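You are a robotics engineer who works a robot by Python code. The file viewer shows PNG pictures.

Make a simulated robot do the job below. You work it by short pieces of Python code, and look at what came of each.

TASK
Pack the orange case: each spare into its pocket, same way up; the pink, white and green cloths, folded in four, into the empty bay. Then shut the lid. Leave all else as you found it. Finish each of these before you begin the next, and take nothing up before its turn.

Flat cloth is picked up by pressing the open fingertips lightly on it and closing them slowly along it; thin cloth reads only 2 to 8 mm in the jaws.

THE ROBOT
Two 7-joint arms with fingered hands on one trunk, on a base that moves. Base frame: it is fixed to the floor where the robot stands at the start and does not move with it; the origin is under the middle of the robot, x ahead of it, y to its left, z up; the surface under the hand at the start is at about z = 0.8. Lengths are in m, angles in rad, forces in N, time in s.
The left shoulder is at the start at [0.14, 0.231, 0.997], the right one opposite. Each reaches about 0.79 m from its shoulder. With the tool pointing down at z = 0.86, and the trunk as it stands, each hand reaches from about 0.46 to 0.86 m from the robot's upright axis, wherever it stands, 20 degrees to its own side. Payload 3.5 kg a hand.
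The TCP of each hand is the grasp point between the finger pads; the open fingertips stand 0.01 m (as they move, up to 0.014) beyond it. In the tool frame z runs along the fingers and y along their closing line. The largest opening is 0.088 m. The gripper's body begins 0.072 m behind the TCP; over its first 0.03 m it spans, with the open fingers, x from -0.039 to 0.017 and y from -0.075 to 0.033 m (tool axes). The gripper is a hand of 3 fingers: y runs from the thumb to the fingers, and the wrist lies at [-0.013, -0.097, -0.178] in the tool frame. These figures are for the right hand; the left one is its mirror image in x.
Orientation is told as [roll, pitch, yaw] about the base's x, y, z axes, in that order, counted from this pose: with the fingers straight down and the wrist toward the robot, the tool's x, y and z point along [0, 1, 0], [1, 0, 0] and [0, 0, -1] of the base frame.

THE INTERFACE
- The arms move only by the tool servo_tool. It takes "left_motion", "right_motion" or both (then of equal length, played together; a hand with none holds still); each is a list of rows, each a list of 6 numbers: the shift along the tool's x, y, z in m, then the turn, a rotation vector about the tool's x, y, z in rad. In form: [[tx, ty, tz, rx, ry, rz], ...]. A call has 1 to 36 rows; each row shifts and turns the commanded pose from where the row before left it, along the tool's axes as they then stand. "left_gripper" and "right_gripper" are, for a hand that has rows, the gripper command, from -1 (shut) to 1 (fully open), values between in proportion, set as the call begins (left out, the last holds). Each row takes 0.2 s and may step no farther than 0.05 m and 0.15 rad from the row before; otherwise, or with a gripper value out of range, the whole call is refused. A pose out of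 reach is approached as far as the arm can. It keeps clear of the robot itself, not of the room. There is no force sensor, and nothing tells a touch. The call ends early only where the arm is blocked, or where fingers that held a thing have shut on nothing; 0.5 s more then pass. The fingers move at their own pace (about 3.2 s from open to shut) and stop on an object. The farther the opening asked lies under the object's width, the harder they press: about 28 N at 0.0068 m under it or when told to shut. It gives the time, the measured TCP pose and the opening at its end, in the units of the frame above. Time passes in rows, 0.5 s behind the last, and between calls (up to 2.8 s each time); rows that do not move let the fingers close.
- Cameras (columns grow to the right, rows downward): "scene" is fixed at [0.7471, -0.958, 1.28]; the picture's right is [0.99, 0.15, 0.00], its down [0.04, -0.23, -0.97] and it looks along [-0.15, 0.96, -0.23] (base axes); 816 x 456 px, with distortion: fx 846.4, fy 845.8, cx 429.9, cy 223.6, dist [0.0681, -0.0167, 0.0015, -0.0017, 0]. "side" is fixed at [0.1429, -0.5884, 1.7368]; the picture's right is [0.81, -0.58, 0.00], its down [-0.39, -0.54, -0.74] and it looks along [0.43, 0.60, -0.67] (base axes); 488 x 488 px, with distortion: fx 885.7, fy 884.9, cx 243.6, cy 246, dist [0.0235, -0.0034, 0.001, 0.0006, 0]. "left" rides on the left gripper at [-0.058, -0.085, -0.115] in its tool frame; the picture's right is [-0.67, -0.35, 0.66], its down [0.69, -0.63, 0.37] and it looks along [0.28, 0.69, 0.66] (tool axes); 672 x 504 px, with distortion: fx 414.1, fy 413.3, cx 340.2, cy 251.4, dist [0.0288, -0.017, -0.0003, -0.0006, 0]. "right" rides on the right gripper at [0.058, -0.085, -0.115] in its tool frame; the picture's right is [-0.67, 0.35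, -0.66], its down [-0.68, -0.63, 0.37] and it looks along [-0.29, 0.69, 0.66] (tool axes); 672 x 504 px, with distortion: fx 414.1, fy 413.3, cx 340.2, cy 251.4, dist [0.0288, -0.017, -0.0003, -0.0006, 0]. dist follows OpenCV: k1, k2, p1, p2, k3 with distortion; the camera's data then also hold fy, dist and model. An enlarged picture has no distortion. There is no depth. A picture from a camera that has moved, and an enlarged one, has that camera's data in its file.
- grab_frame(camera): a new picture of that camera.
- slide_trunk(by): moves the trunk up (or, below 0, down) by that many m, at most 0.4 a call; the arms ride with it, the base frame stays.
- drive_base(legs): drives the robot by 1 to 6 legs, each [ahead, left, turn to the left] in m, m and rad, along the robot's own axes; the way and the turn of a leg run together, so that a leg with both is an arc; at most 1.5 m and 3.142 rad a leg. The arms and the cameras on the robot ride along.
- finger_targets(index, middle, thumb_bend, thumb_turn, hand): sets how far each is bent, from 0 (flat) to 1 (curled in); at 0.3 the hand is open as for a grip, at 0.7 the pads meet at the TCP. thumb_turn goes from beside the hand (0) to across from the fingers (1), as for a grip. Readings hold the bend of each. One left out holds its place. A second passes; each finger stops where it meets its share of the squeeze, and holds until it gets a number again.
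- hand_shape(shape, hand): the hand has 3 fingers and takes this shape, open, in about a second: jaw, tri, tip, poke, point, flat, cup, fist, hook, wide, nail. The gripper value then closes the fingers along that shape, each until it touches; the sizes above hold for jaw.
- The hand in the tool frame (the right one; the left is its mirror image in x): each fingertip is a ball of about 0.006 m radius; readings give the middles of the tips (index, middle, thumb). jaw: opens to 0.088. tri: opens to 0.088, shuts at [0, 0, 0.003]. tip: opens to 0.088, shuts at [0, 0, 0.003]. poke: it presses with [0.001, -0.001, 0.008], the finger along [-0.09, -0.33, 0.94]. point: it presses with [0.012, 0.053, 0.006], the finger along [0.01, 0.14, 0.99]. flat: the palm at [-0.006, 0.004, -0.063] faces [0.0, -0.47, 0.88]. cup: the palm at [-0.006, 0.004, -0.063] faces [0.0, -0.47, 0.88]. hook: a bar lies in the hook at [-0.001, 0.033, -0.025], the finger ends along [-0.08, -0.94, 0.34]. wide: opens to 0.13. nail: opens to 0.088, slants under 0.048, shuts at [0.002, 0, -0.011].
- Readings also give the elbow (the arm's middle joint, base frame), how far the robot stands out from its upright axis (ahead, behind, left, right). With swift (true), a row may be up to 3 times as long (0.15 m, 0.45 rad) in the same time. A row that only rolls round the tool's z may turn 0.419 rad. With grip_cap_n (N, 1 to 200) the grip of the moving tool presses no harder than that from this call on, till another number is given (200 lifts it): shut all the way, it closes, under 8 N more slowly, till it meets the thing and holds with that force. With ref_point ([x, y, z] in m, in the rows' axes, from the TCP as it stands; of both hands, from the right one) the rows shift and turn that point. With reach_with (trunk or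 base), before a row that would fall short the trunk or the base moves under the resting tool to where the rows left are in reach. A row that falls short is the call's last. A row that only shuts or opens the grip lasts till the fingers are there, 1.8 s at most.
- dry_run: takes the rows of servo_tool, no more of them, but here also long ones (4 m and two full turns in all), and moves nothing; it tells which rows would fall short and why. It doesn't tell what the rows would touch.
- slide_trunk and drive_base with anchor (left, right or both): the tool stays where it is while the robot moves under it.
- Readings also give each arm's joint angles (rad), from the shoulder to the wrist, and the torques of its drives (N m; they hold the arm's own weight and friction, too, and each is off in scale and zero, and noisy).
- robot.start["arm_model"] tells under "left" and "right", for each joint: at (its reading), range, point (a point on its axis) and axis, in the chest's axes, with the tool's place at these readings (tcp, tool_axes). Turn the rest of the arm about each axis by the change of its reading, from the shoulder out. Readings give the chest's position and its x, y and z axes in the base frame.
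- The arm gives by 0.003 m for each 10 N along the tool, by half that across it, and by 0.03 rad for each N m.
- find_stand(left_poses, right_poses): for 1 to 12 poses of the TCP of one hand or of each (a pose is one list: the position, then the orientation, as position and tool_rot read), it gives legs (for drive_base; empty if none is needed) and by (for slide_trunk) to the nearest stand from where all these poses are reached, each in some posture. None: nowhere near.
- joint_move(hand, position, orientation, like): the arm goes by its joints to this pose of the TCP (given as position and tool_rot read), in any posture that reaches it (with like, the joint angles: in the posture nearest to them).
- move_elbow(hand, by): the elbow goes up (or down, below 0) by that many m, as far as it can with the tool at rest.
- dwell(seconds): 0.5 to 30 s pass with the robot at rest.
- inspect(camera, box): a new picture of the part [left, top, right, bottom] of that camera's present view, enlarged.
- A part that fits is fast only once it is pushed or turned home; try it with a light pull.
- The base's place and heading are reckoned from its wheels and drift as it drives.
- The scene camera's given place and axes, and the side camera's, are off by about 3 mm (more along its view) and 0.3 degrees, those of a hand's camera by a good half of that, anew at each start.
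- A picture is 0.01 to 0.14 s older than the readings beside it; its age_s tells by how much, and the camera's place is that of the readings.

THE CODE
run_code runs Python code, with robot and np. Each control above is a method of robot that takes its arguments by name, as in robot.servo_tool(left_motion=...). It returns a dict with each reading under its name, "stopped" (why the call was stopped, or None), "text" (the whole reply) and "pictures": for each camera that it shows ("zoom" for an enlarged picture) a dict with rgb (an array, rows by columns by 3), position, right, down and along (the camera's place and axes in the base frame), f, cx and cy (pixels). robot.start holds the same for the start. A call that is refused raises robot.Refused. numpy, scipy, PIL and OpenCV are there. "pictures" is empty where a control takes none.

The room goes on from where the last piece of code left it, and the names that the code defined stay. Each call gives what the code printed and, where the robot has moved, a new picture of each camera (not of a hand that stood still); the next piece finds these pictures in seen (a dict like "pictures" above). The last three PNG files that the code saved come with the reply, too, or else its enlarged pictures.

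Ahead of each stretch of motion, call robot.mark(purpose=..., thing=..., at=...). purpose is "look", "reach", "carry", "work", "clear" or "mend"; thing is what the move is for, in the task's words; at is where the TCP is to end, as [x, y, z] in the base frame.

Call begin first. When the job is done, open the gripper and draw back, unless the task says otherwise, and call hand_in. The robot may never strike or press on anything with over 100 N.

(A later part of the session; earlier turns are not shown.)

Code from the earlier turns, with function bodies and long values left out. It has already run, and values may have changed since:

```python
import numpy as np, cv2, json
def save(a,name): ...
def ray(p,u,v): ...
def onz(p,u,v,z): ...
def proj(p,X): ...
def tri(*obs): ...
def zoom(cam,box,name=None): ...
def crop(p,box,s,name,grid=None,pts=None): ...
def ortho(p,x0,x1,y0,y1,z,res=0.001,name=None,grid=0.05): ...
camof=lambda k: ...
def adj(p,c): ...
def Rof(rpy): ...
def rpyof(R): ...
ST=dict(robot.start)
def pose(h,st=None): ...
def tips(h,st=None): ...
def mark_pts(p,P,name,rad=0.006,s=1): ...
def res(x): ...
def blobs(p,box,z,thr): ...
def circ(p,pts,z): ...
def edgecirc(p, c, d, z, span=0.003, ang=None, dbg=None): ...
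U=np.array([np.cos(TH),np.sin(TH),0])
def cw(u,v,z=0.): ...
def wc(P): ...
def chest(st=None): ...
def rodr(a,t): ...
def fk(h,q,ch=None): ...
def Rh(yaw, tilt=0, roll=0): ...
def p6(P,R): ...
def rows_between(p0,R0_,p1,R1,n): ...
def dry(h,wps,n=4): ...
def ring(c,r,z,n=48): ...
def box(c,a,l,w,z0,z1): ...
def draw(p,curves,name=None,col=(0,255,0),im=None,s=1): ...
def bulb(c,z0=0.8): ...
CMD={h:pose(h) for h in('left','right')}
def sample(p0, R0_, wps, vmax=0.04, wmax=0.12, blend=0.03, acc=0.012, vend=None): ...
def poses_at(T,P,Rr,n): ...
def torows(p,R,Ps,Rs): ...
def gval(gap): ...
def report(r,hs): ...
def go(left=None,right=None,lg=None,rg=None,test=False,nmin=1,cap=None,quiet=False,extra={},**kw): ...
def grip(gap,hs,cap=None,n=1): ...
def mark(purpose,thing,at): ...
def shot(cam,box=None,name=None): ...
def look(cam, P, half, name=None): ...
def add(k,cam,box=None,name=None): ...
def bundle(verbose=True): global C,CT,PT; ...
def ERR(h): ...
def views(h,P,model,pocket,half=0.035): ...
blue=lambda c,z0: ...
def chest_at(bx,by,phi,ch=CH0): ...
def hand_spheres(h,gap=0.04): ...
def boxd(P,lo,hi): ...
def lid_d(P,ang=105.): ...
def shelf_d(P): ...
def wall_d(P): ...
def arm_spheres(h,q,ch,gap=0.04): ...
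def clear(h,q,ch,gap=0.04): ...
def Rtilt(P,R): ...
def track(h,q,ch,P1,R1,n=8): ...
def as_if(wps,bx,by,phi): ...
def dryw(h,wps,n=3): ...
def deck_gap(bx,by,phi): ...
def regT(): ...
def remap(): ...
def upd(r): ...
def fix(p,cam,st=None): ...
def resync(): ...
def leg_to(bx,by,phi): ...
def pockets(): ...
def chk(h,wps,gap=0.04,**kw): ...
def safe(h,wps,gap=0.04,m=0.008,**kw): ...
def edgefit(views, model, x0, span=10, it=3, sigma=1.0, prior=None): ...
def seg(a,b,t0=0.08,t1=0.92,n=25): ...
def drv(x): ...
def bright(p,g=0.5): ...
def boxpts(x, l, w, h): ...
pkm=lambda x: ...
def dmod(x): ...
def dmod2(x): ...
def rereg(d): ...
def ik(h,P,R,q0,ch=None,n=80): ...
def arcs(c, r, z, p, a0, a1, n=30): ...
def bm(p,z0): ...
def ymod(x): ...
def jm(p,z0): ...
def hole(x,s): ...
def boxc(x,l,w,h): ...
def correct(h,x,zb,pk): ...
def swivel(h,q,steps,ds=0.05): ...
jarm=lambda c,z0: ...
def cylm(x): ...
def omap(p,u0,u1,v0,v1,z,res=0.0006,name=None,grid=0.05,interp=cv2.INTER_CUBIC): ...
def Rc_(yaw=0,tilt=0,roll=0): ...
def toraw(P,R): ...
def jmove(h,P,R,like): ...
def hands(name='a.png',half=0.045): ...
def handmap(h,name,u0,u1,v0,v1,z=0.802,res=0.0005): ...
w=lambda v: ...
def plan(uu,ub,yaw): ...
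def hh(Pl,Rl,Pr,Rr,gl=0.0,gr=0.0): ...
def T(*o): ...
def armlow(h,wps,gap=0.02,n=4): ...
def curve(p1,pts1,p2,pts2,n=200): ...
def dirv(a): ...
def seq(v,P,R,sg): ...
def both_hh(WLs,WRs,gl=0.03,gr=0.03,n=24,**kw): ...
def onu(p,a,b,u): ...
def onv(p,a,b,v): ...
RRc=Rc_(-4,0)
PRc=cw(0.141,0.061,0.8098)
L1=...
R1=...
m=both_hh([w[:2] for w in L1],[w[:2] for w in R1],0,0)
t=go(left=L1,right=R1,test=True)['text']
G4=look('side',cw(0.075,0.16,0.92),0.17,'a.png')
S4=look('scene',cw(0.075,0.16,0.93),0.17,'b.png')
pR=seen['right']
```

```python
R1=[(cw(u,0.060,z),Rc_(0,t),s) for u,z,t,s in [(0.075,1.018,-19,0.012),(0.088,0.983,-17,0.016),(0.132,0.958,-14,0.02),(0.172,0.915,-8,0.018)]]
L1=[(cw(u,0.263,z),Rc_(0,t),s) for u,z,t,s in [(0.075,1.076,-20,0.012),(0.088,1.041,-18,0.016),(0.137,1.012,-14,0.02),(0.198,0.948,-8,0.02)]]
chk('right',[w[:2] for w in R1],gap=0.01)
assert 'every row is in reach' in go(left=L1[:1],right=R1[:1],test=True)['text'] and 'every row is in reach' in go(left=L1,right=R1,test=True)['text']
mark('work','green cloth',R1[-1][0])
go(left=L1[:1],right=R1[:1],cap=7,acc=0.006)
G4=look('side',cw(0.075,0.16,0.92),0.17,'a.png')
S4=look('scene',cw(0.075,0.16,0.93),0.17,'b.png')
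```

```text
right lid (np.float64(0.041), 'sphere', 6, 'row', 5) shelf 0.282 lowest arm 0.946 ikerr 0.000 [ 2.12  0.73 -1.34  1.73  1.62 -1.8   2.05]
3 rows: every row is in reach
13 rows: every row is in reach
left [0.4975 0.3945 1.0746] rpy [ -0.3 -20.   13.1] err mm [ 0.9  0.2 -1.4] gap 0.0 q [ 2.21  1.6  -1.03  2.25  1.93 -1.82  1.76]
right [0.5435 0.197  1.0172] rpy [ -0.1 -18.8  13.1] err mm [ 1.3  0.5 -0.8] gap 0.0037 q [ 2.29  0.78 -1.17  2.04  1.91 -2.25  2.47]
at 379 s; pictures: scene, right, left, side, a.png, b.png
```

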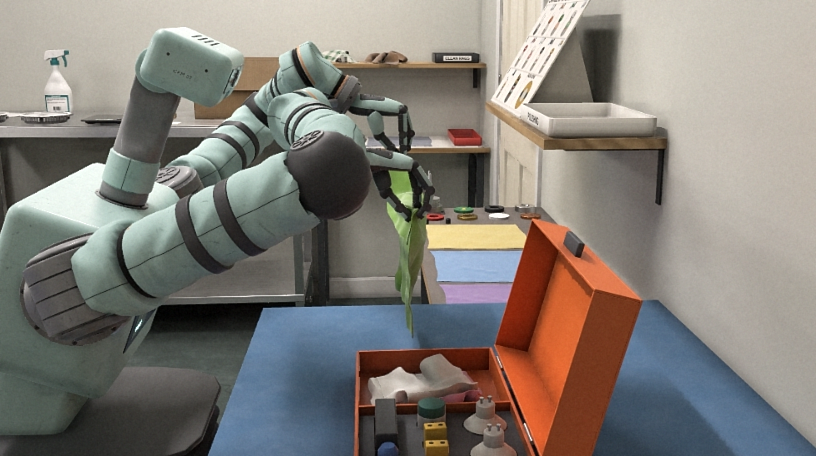

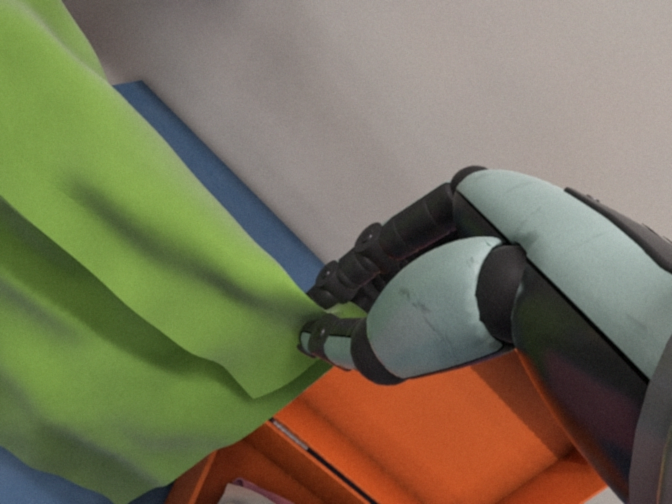

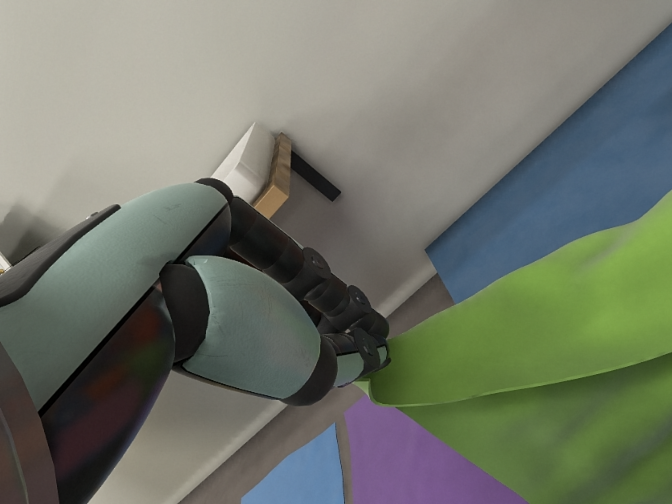

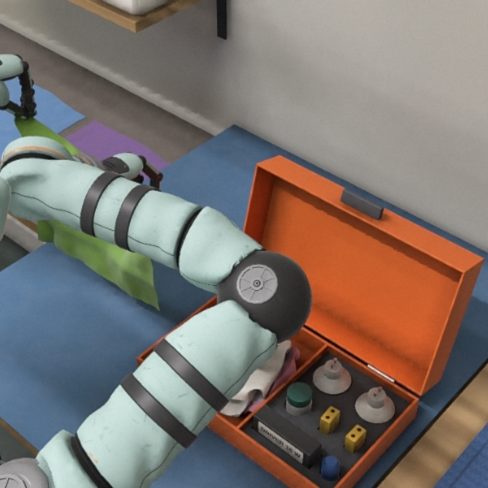

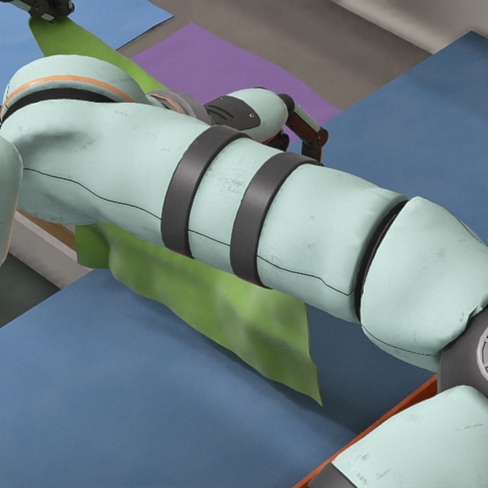

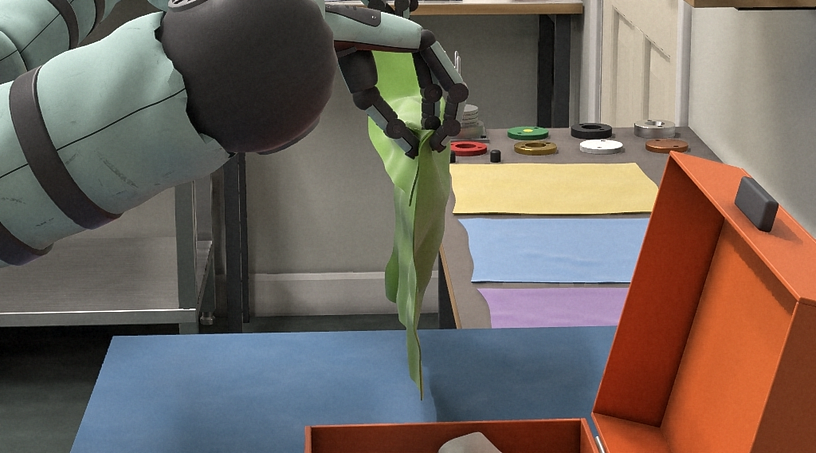

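```python
a=T((G4,323,406),(S4,422,401)); b=T((G4,78,263),(S4,387,296)); print(a,b)
for p_ in [(112,276),(165,305),(230,350),(280,383)]: print(p_,onu(G4,*p_,0.072))
dz=float(np.clip(b[0][2]-a[0][2],-0.012,0.012)); print(dz)
zr=a[0][2]-0.802
R1=[(cw(u,0.060,z),Rc_(0,t),s) for u,z,t,s in [(0.088,1.018-zr+0.002,-17,0.016),(0.132,1.018-zr-0.024,-14,0.02),(0.172,0.915,-8,0.018)]]
L1=[(cw(u,0.263,z),Rc_(0,t),s) for u,z,t,s in [(0.09,1.076-zr-dz+0.002,-18,0.016),(0.137,1.076-zr-dz-0.028,-14,0.02),(0.196,0.943,-8,0.02)]]
print([np.round(wc(w[0]),3) for w in R1+L1])
assert abs(b[0][2]-a[0][2])<0.025
go(left=L1,right=R1,cap=7,blend=0.02,acc=0.007)
G4=look('side',cw(0.14,0.16,0.83),0.17,'a.png')
omap(G4,0.03,0.25,0.0,0.33,0.802,res=0.0004,name='b.png',grid=0.02)
S4=look('scene',cw(0.15,0.16,0.87),0.12,'c.png')
```

```text
(array([0.0786, 0.0388, 0.839 ]), array([0.0005, 0.0005])) (array([0.0631, 0.2868, 0.8368]), array([0.0001, 0.0001]))
(112, 276) [0.072  0.2581 0.8348]
(165, 305) [0.072  0.1961 0.8432]
(230, 350) [0.072  0.126  0.8424]
(280, 383) [0.072  0.0742 0.8437]
-0.0021999999999999797
[array([0.088, 0.06 , 0.983]), array([0.132, 0.06 , 0.957]), array([0.172, 0.06 , 0.915]), array([0.09 , 0.263, 1.043]), array([0.137, 0.263, 1.013]), array([0.196, 0.263, 0.943])]
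left [0.6155 0.4212 0.9421] rpy [-0.3 -7.9 13. ] err mm [ 1.  -0.3 -0.9] gap 0.0 q [ 1.88  1.36 -1.14  1.9   1.62 -1.55  1.52]
right [0.6382 0.2188 0.9148] rpy [ 0. -8. 13.] err mm [ 1.4  0.5 -0.2] gap 0.0037 q [ 1.95  0.67 -1.11  1.72  1.58 -2.    2.05]
at 382 s; pictures: scene, right, left, side, a.png, b.png, c.png
```

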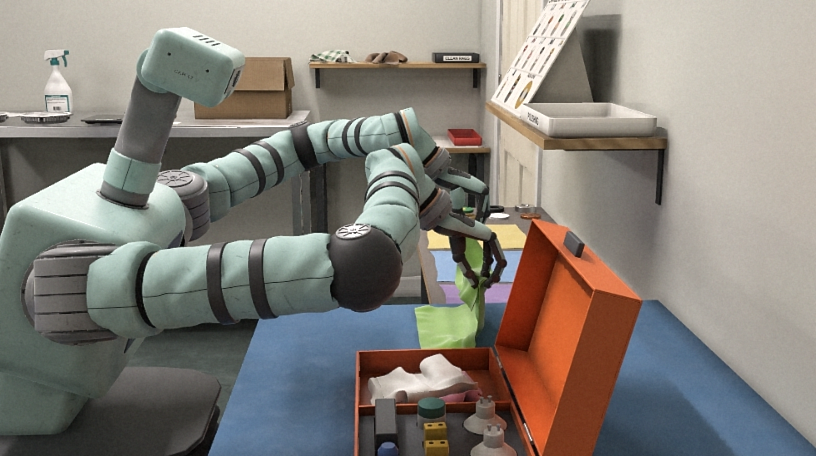

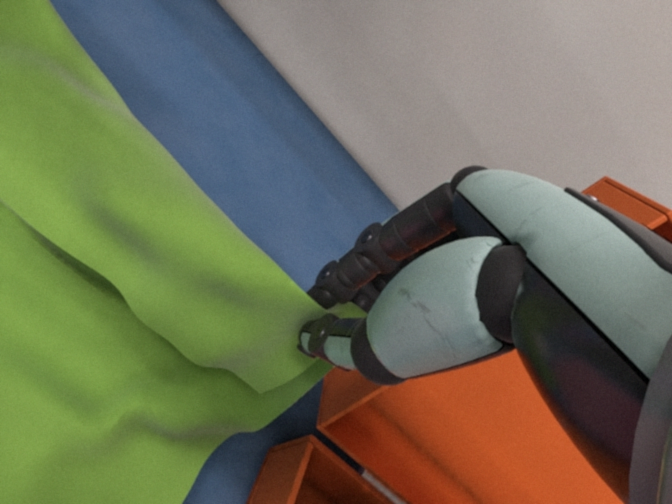

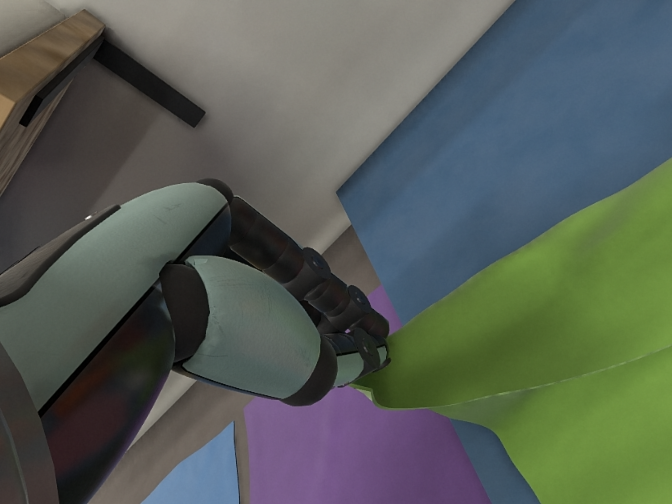

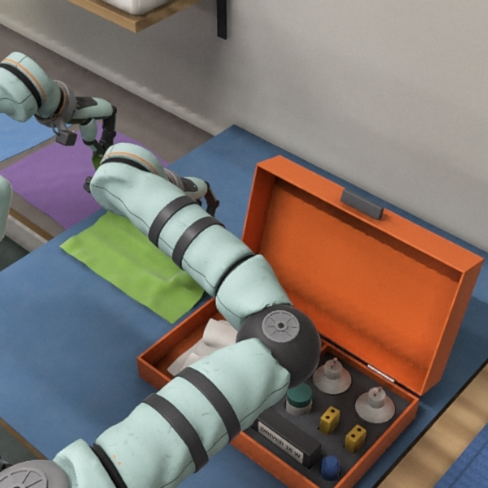

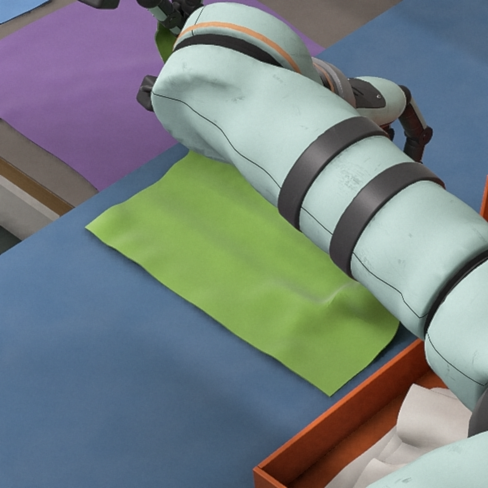

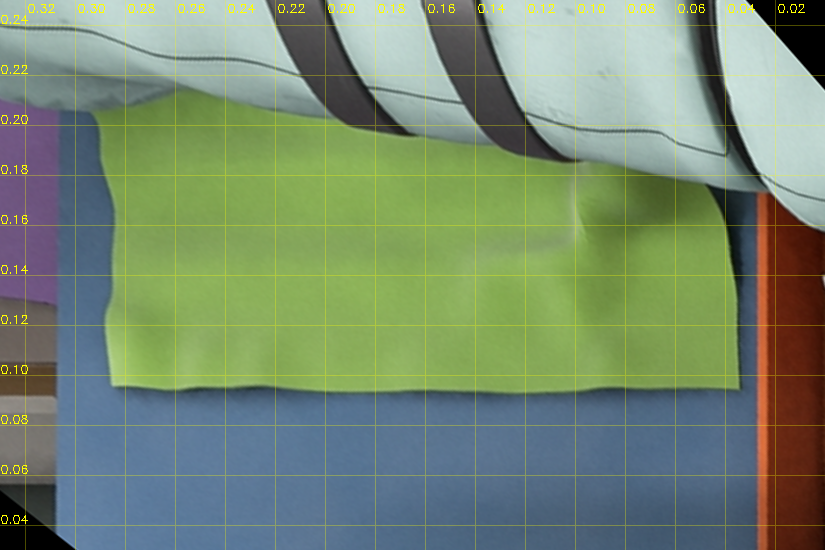

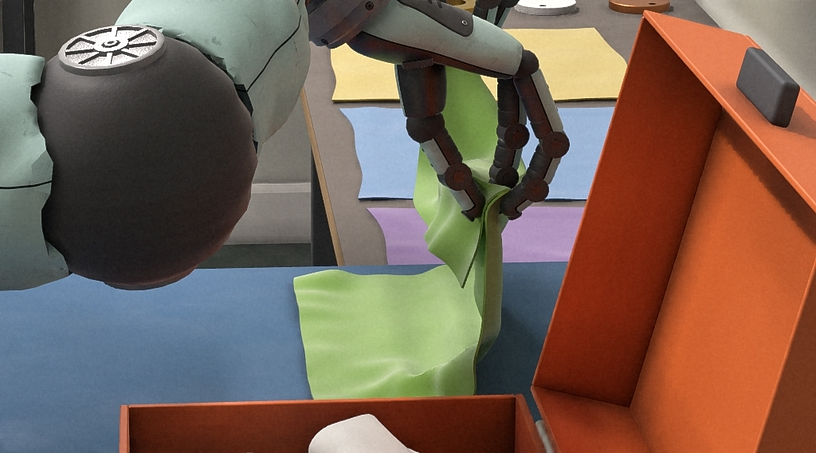

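```python
R1=[(cw(u,v,z),Rc_(0,t),s) for u,v,z,t,s in [(0.156,0.056,0.875,0,0.014),(0.147,0.053,0.848,6,0.011),(0.164,0.052,0.829,4,0.009),(0.181,0.052,0.819,0,0.007)]]
L1=[(cw(u,v,z),Rc_(0,t),s) for u,v,z,t,s in [(0.168,0.262,0.885,-3,0.02),(0.130,0.261,0.85,1,0.017),(0.121,0.261,0.831,1,0.007),(0.130,0.261,0.818,0,0.005)]]
chk('right',[w[:2] for w in R1],gap=0.01); chk('left',[w[:2] for w in L1],gap=0.01)
# keep the two hands in step: resample both on one clock
def sync(Ls,Rs,ns):
    from scipy.spatial.transform import Rotation as Ro
    from scipy.interpolate import PchipInterpolator as PI
    out={}
    t=np.r_[0,np.cumsum(ns)]; tt=np.arange(1,t[-1]+1)
    for h,W in (('left',Ls),('right',Rs)):
        P0,R0=CMD[h]
        X=np.array([np.r_[P0,0,0,0]]+[np.r_[w[0],Ro.from_matrix(R0.T@w[1]).as_rotvec()] for w in W])
        Y=PI(t,X)(tt)
        out[h]=[(y[:3],R0@Ro.from_rotvec(y[3:]).as_matrix()) for y in Y]
    return out
O_=sync(L1,R1,[4,3,3,3])
print([round(float(np.linalg.norm(a[0]-b[0])),3) for a,b in zip(O_['left'],O_['right'])])
rows={h+'_motion':torows(*CMD[h],[o[0] for o in O_[h]],[o[1] for o in O_[h]]) for h in O_}
rows={k:np.array(v).tolist() for k,v in rows.items()}
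print(np.round(np.array(rows['right_motion']),4))
print(robot.dry_run(**rows)['text'][:80])
```

```text
right lid (np.float64(0.024), 'sphere', 12, 'row', 4) shelf 0.288 lowest arm 0.877 ikerr 0.000 [ 1.87  0.67 -1.28  1.65  1.5  -1.76  1.96]
left lid (np.float64(0.23), 'sphere', 18, 'row', 0) shelf 0.124 lowest arm 0.876 ikerr 0.000 [ 1.66  1.41 -1.21  2.16  1.47 -1.48  1.71]
[0.206, 0.206, 0.206, 0.207, 0.207, 0.208, 0.209, 0.21, 0.212, 0.213, 0.214, 0.215, 0.215]
[[-0.001  -0.0058  0.0097  0.0349 -0.     -0.    ]
 [-0.001  -0.0052  0.0096  0.0349 -0.     -0.    ]
 [-0.001  -0.0045  0.0096  0.0349 -0.      0.    ]
 [-0.001  -0.0039  0.0095  0.0349 -0.      0.    ]
 [-0.0012 -0.0038  0.0095  0.0427 -0.     -0.    ]
 [-0.0012 -0.0032  0.0094  0.0427  0.     -0.    ]
 [-0.0006 -0.0009  0.0083  0.0194  0.      0.    ]
 [-0.0002  0.0039  0.0069 -0.0056 -0.      0.    ]
 [-0.0004  0.0075  0.0058 -0.0134  0.      0.    ]
 [-0.0003  0.0073  0.0046 -0.0159  0.      0.    ]
 [-0.0001  0.0059  0.0037 -0.0185 -0.     -0.    ]
 [ 0.      0.0058  0.0031 -0.0237  0.     -0.    ]
 [ 0.0001  0.0057  0.0023 -0.0276 -0.     -0.    ]]
every row is in reach
left fingertips at the last pose, as now bent (base frame)
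at 382 s; pictures: scene, side
```

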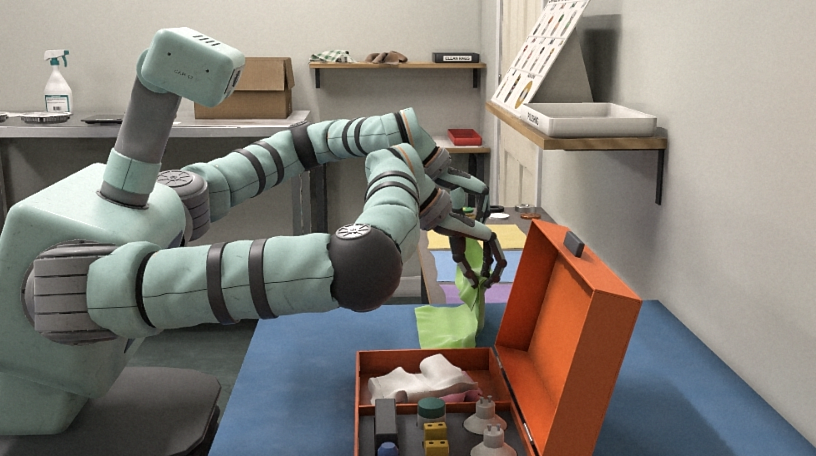

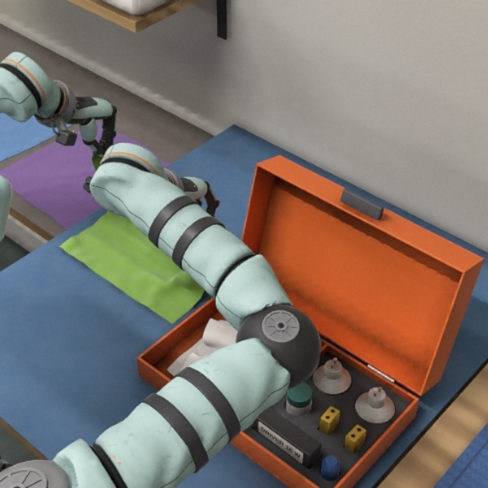

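```python
print(np.round(wc(CMD['right'][0]),4),np.round(wc(CMD['left'][0]),4))
assert abs(CMD['right'][0][2]-0.915)<1e-3
def play(O_,**kw):
    rows={h+'_motion':np.array(torows(*CMD[h],[o[0] for o in O_[h]],[o[1] for o in O_[h]])).tolist() for h in O_}
    r=upd(robot.servo_tool(**rows,**kw))
    for h in O_: CMD[h]=(O_[h][-1][0].copy(),O_[h][-1][1].copy())
    if r['stopped']:
        print('STOPPED',r['stopped'])
        for h in O_: CMD[h]=pose(h)
    for h in O_: print(h,np.round(wc(pose(h)[0]),4),np.round(ERR(h)*1000,1),ST[h+'_finger_gap'])
    return r
mark('work','green cloth',R1[-1][0])
r=play(O_)
G4=look('side',cw(0.14,0.16,0.83),0.17,'a.png')
handmap('left','b.png',0.05,0.28,0.1,0.32,z=0.804,res=0.0004)
handmap('right','c.png',0.05,0.28,0.0,0.24,z=0.804,res=0.0004)
```

```text
[0.172 0.06  0.915] [0.196 0.263 0.943]
left [0.1308 0.2599 0.8165] [ 1.  -0.9 -1.5] 0.0
right [0.1829 0.0516 0.8185] [ 2.  -0.  -0.5] 0.0037
at 385 s; pictures: scene, right, left, side, a.png, b.png, c.png
```

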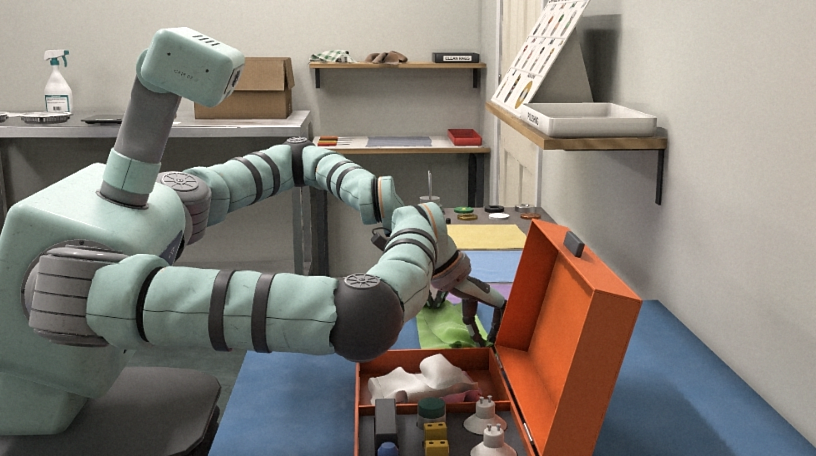

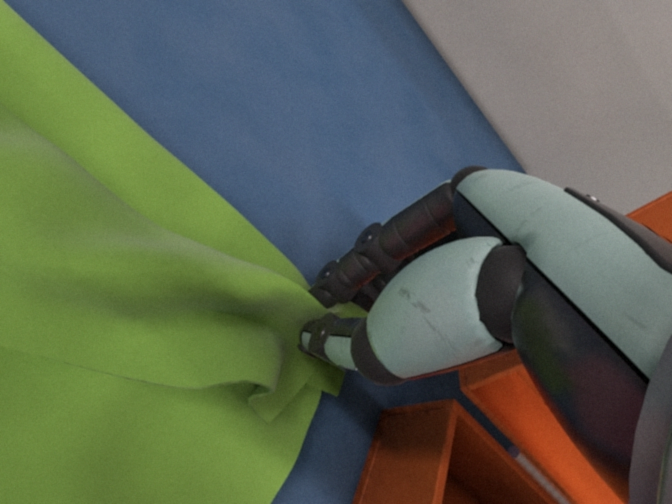

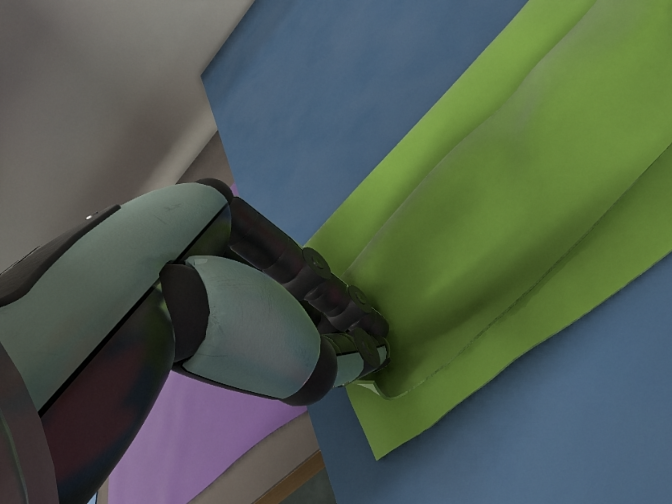

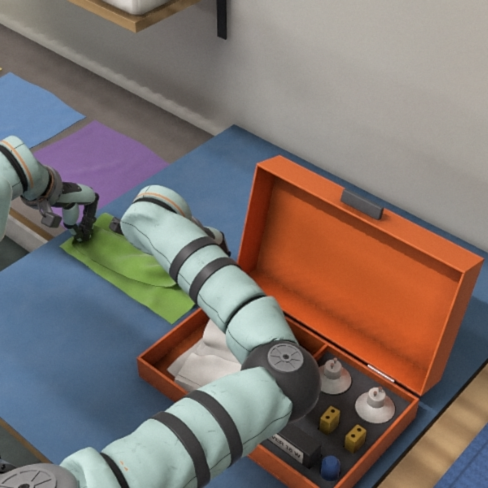

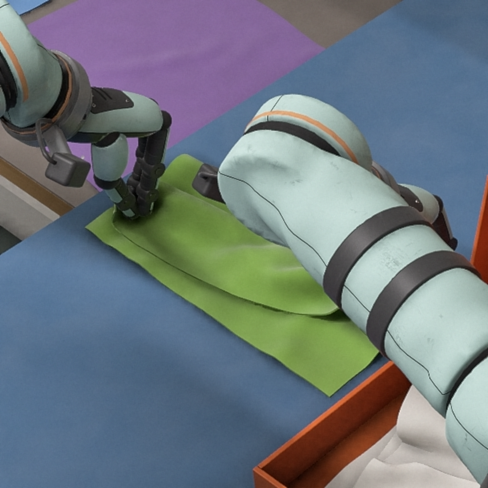

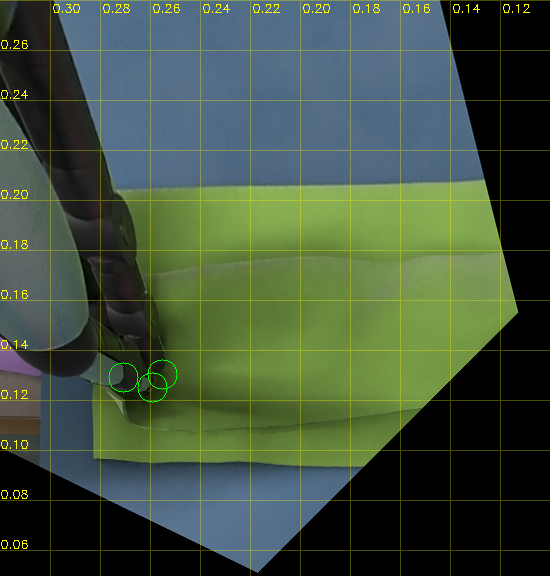

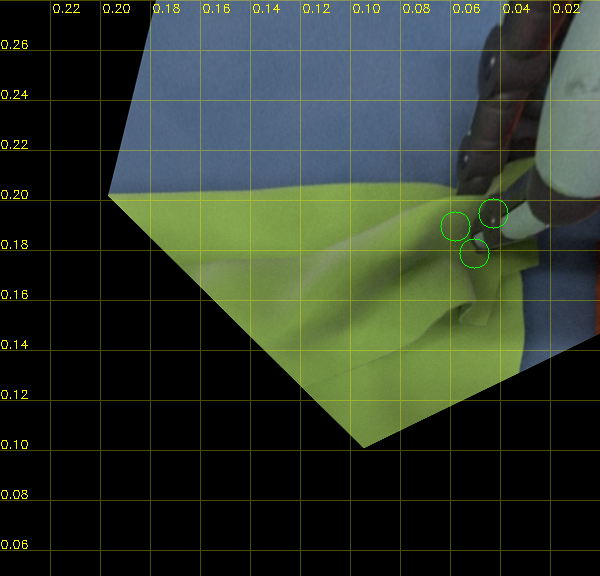

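```python
Pl,Rl=CMD['left']; Pr,Rr=CMD['right']
mark('work','green cloth',cw(0.165,0.051,0.8127))
PrD=cw(0.181,0.051,0.8128)
try:
    go(right=[(PrD,Rc_(0,-0.8),0.004)],nmin=2)
    go(left=[(Pl+0.002*U,Rl)],right=[(PrD-0.017*U,Rc_(0,-0.8),0.003)],lg=0.024,rg=0.04,cap=20,nmin=7,acc=0.003)
except RuntimeError as e: print(e)
print(ST['left_finger_gap'],ST['right_finger_gap'],ERR('right'))
Pl,Rl=CMD['left']; Pr,Rr=CMD['right']
mark('clear','green cloth',cw(0.165,0.08,0.89))
go(left=[(Pl+[0,0,0.035],Rl,0.014),(cw(0.125,0.245,0.895),Rc_(-32,-2))],right=[(Pr+[0,0,0.035],Rr,0.014),(cw(0.165,0.08,0.895),Rc_(26,-2))],lg=0.05,blend=0.015)
G4=look('side',cw(0.15,0.16,0.82),0.17,'a.png')
handmap('left','b.png',0.05,0.26,0.0,0.32,z=0.804,res=0.0004)
handmap('right','c.png',0.05,0.26,0.0,0.32,z=0.804,res=0.0004)
```

```text
right [0.6493 0.2126 0.8134] rpy [ 0.2 -0.7 13.1] err mm [1.7 1.1 0.6] gap 0.0037 q [ 1.76  0.64 -1.15  1.66  1.44 -1.85  1.95]
left [0.5532 0.4049 0.8173] rpy [-0.2  0.3 13. ] err mm [ 0.6 -0.2 -0.7] gap 0.0236 q [ 1.68  1.4  -1.25  2.15  1.47 -1.46  1.7 ]
right [0.6328 0.2084 0.8123] rpy [ 0.2 -0.7 13. ] err mm [ 1.8  0.7 -0.5] gap 0.0242 q [ 1.76  0.65 -1.16  1.73  1.46 -1.89  2.02]
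0.0236 0.0242 [ 0.00180967  0.00069491 -0.0005    ]
left [0.5499 0.3879 0.8945] rpy [ -0.1  -2.1 -19.1] err mm [ 0.6 -0.1 -0.5] gap 0.048 q [ 1.7   1.51 -1.06  2.07  1.83 -1.21  0.84]
right [0.6275 0.2368 0.8948] rpy [ 0. -2. 39.] err mm [ 2.1  0.6 -0.2] gap 0.04 q [ 1.82  0.66 -0.97  1.67  1.56 -1.72  1.41]
at 390 s; pictures: scene, right, left, side, a.png, b.png, c.png
```

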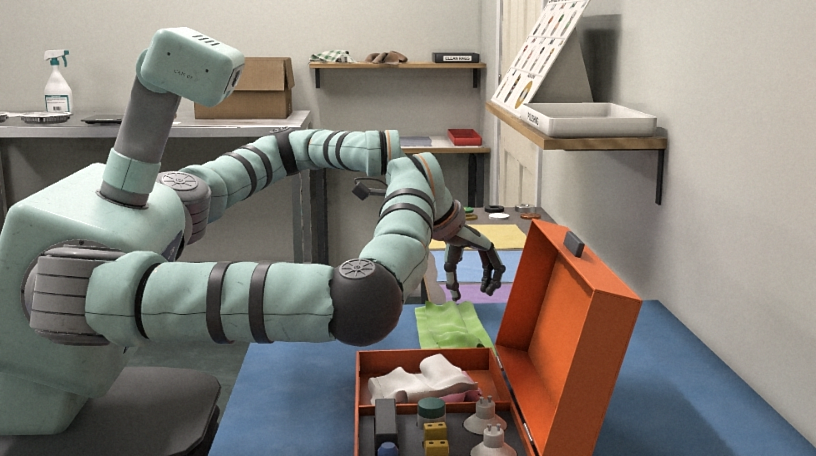

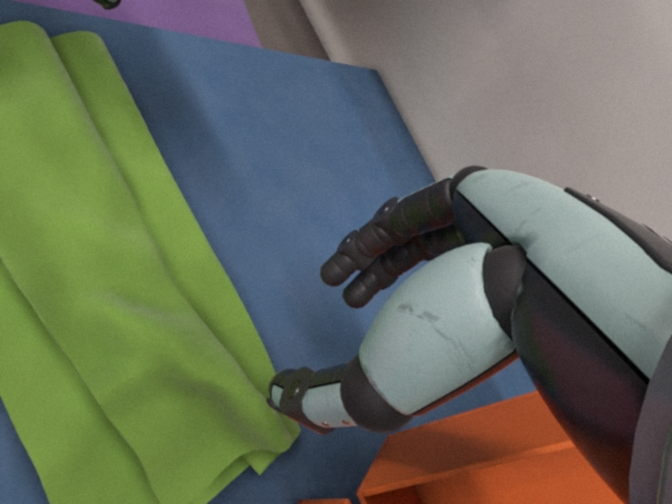

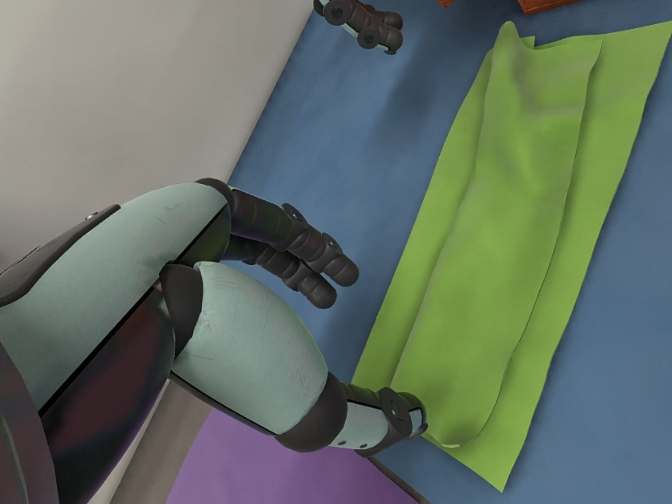

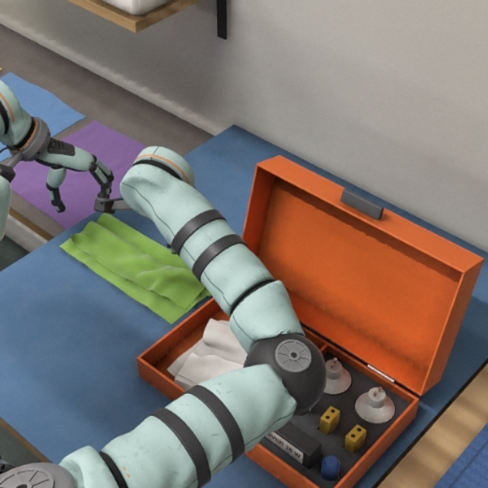

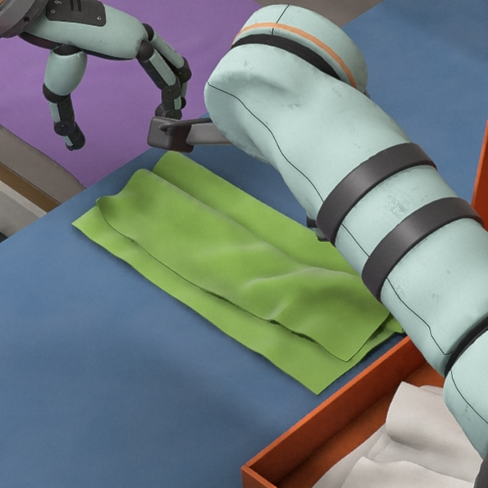

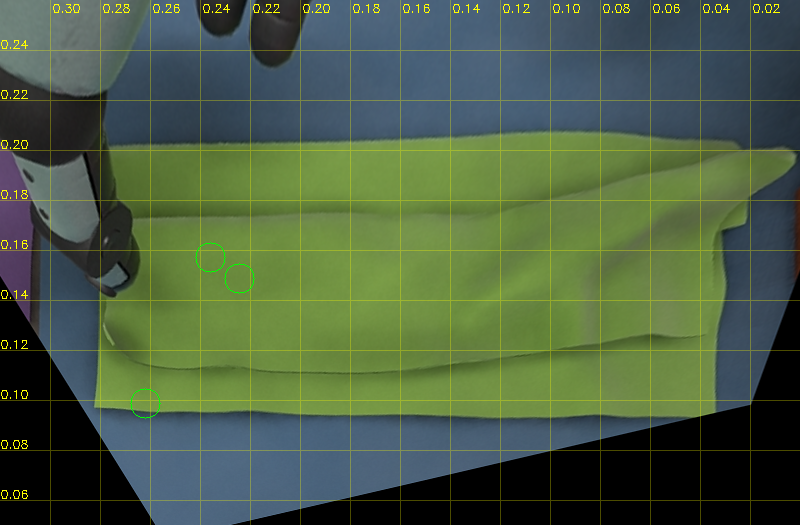

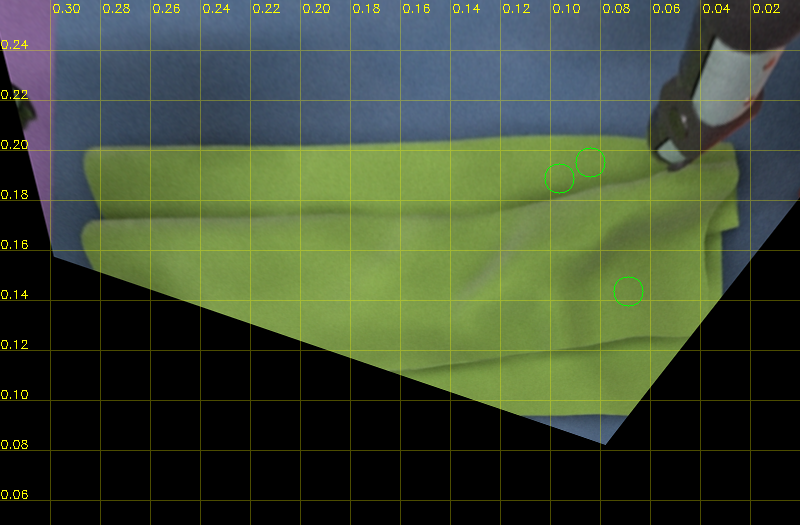

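```python
RLp=Rc_(-15,-0.8); RRp=Rc_(15,-0.8)
PLp=cw(0.1545,0.238,0.8136); PRp=cw(0.1585,0.102,0.8130)
print(hh(PLp,RLp,PRp,RRp,0.048,0.048),hh(PLp+0.019*dirv(-15),RLp,PRp+0.019*dirv(15),RRp,0.088,0.088))
aL=[(PLp+[0,0,0.035],RLp,0.02),(PLp,RLp,0.009)]; aR=[(PRp+[0,0,0.035],RRp,0.02),(PRp,RRp,0.009)]
print(min(both_hh([w[:2] for w in aL],[w[:2] for w in aR],0.048,0.048)))
print(go(left=aL,right=aR,test=True)['text'][:60])
look('side',cw(0.17,0.25,0.81),0.05,'a.png'); look('scene',cw(0.17,0.1,0.82),0.05,'b.png'); look('right',cw(0.17,0.07,0.81),0.06,'c.png')
```

```text
(np.float64(0.02), 18, 18) (np.float64(0.01), 18, 18)
0.02
10 rows: every row is in reach
every row is in reach
left fingertips at the last pose, as n
at 390 s; pictures: scene, side, a.png, b.png, c.png
```

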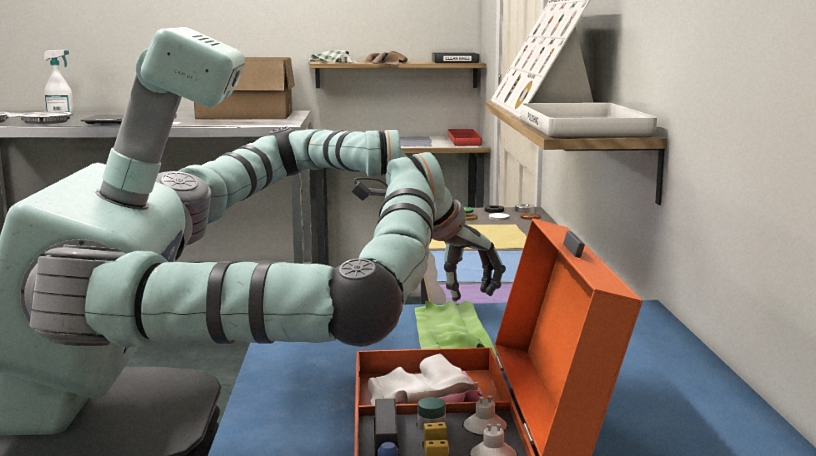

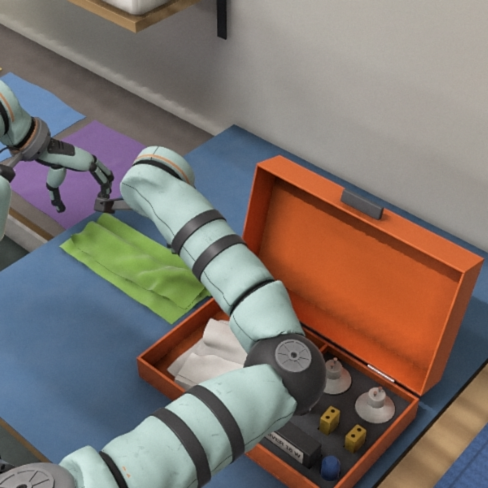

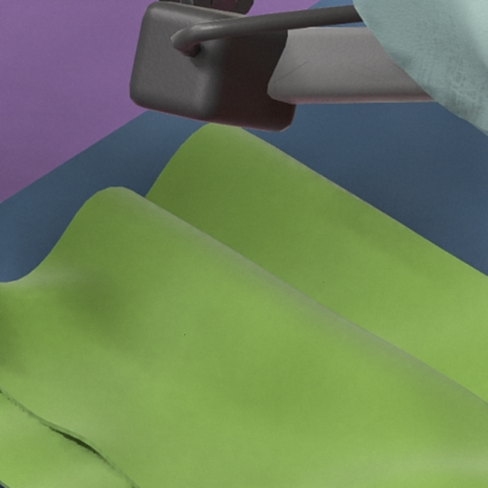

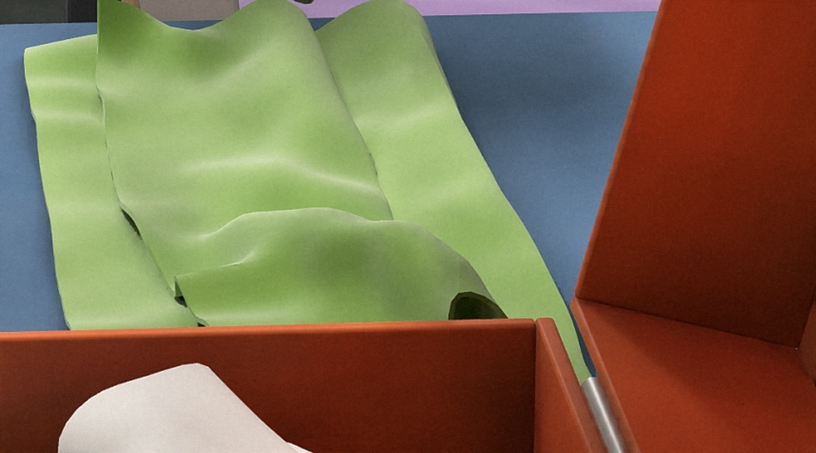

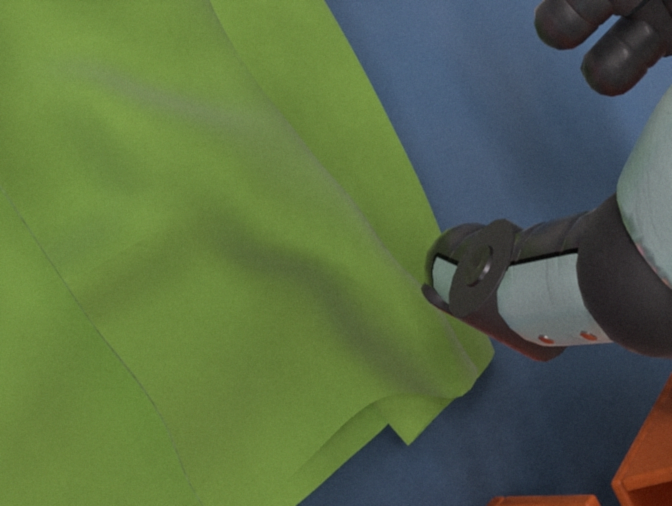

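```python
import inspect as _ins
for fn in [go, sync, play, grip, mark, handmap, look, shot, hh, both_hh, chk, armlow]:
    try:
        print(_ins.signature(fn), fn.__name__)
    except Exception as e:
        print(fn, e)
print(wc(CMD['left'][0]), wc(CMD['right'][0]))
ps={}
for c in ['scene','side','left','right']:
    ps[c]=robot.grab_frame(camera=c)['pictures'][c]
from PIL import Image
Image.fromarray(ps['side']['rgb']).resize((976,976),Image.LANCZOS).save('a_side.png')
Image.fromarray(ps['left']['rgb']).save('a_left.png')
Image.fromarray(ps['right']['rgb']).save('a_right.png')
```

```text
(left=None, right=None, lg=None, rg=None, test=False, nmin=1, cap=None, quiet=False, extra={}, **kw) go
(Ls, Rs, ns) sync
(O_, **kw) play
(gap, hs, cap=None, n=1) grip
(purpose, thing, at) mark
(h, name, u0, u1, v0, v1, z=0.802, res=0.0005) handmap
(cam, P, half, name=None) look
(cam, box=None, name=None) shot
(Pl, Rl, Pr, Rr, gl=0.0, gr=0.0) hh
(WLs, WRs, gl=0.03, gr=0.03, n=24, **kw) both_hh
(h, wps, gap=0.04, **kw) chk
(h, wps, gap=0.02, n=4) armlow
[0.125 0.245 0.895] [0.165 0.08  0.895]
at 390 s; pictures: a_side.png, a_left.png, a_right.png
```

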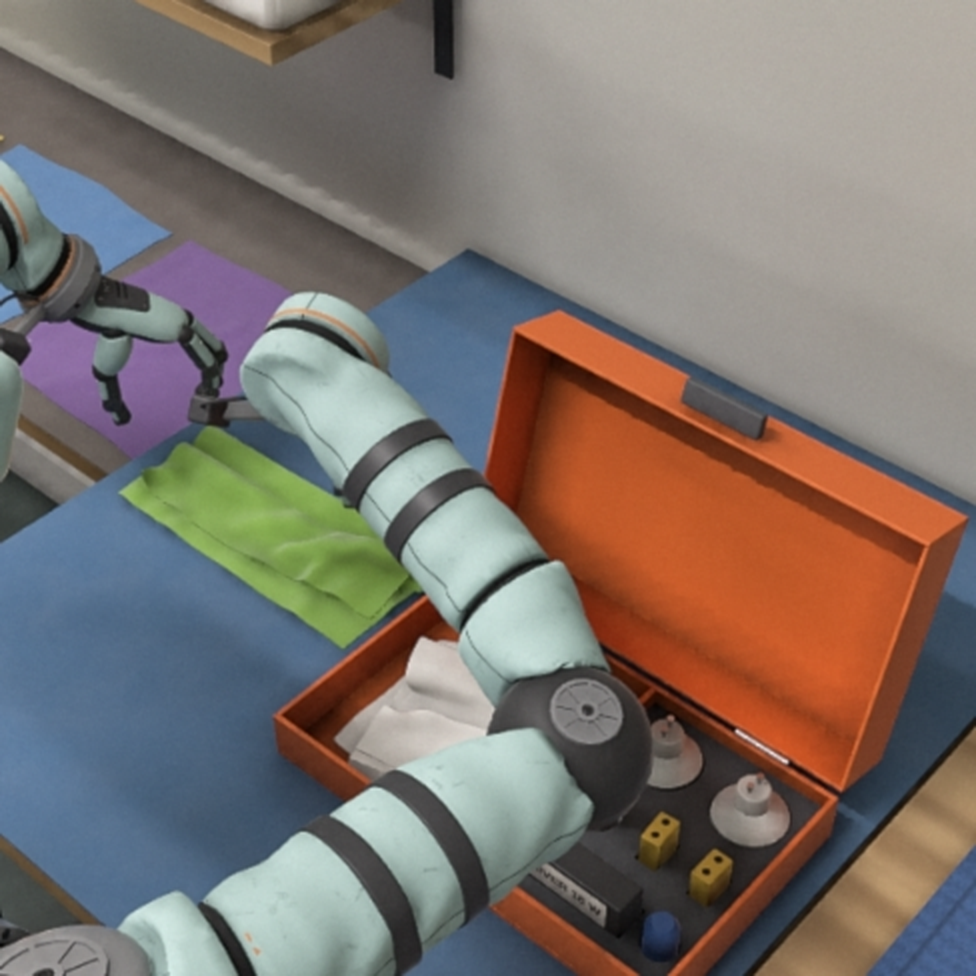

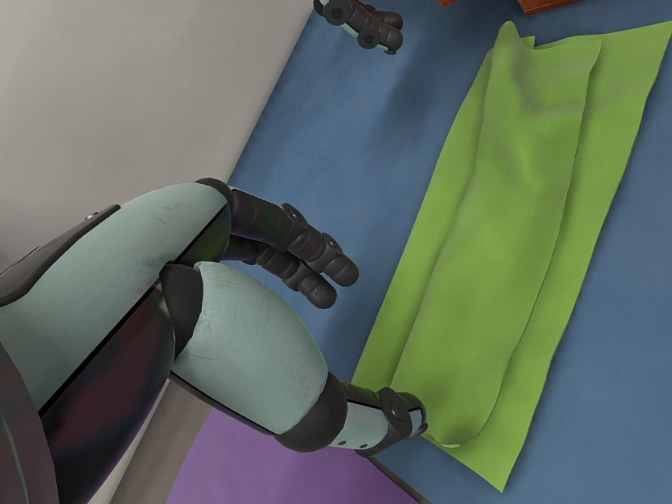

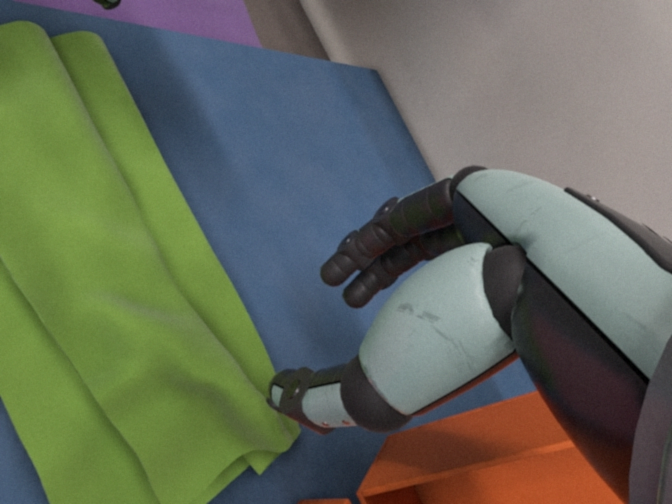

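```python
handmap('left','m_left.png',0.06,0.24,0.0,0.31,z=0.806)
handmap('right','m_right.png',0.06,0.24,0.0,0.31,z=0.806)
look('scene',cw(0.15,0.15,0.81),0.12,'m_scene.png')
print(aL,aR)
```

```text
[(array([0.57970182, 0.38775501, 0.8486    ]), array([[ 3.48994967e-02,  9.99293410e-01,  1.39536750e-02],
       [ 9.99390827e-01, -3.48960948e-02, -4.87273067e-04],
       [-2.71050543e-20,  1.39621803e-02, -9.99902524e-01]]), 0.02), (array([0.57970182, 0.38775501, 0.8136    ]), array([[ 3.48994967e-02,  9.99293410e-01,  1.39536750e-02],
       [ 9.99390827e-01, -3.48960948e-02, -4.87273067e-04],
       [-2.71050543e-20,  1.39621803e-02, -9.99902524e-01]]), 0.009)] [(array([0.61419265, 0.25614049, 0.848     ]), array([[-0.46947156,  0.88286153,  0.01232787],
       [ 0.88294759,  0.4694258 ,  0.00655485],
       [ 0.        ,  0.01396218, -0.99990252]]), 0.02), (array([0.61419265, 0.25614049, 0.813     ]), array([[-0.46947156,  0.88286153,  0.01232787],
       [ 0.88294759,  0.4694258 ,  0.00655485],
       [ 0.        ,  0.01396218, -0.99990252]]), 0.009)]
at 390 s; pictures: m_left.png, m_right.png, m_scene.png
```

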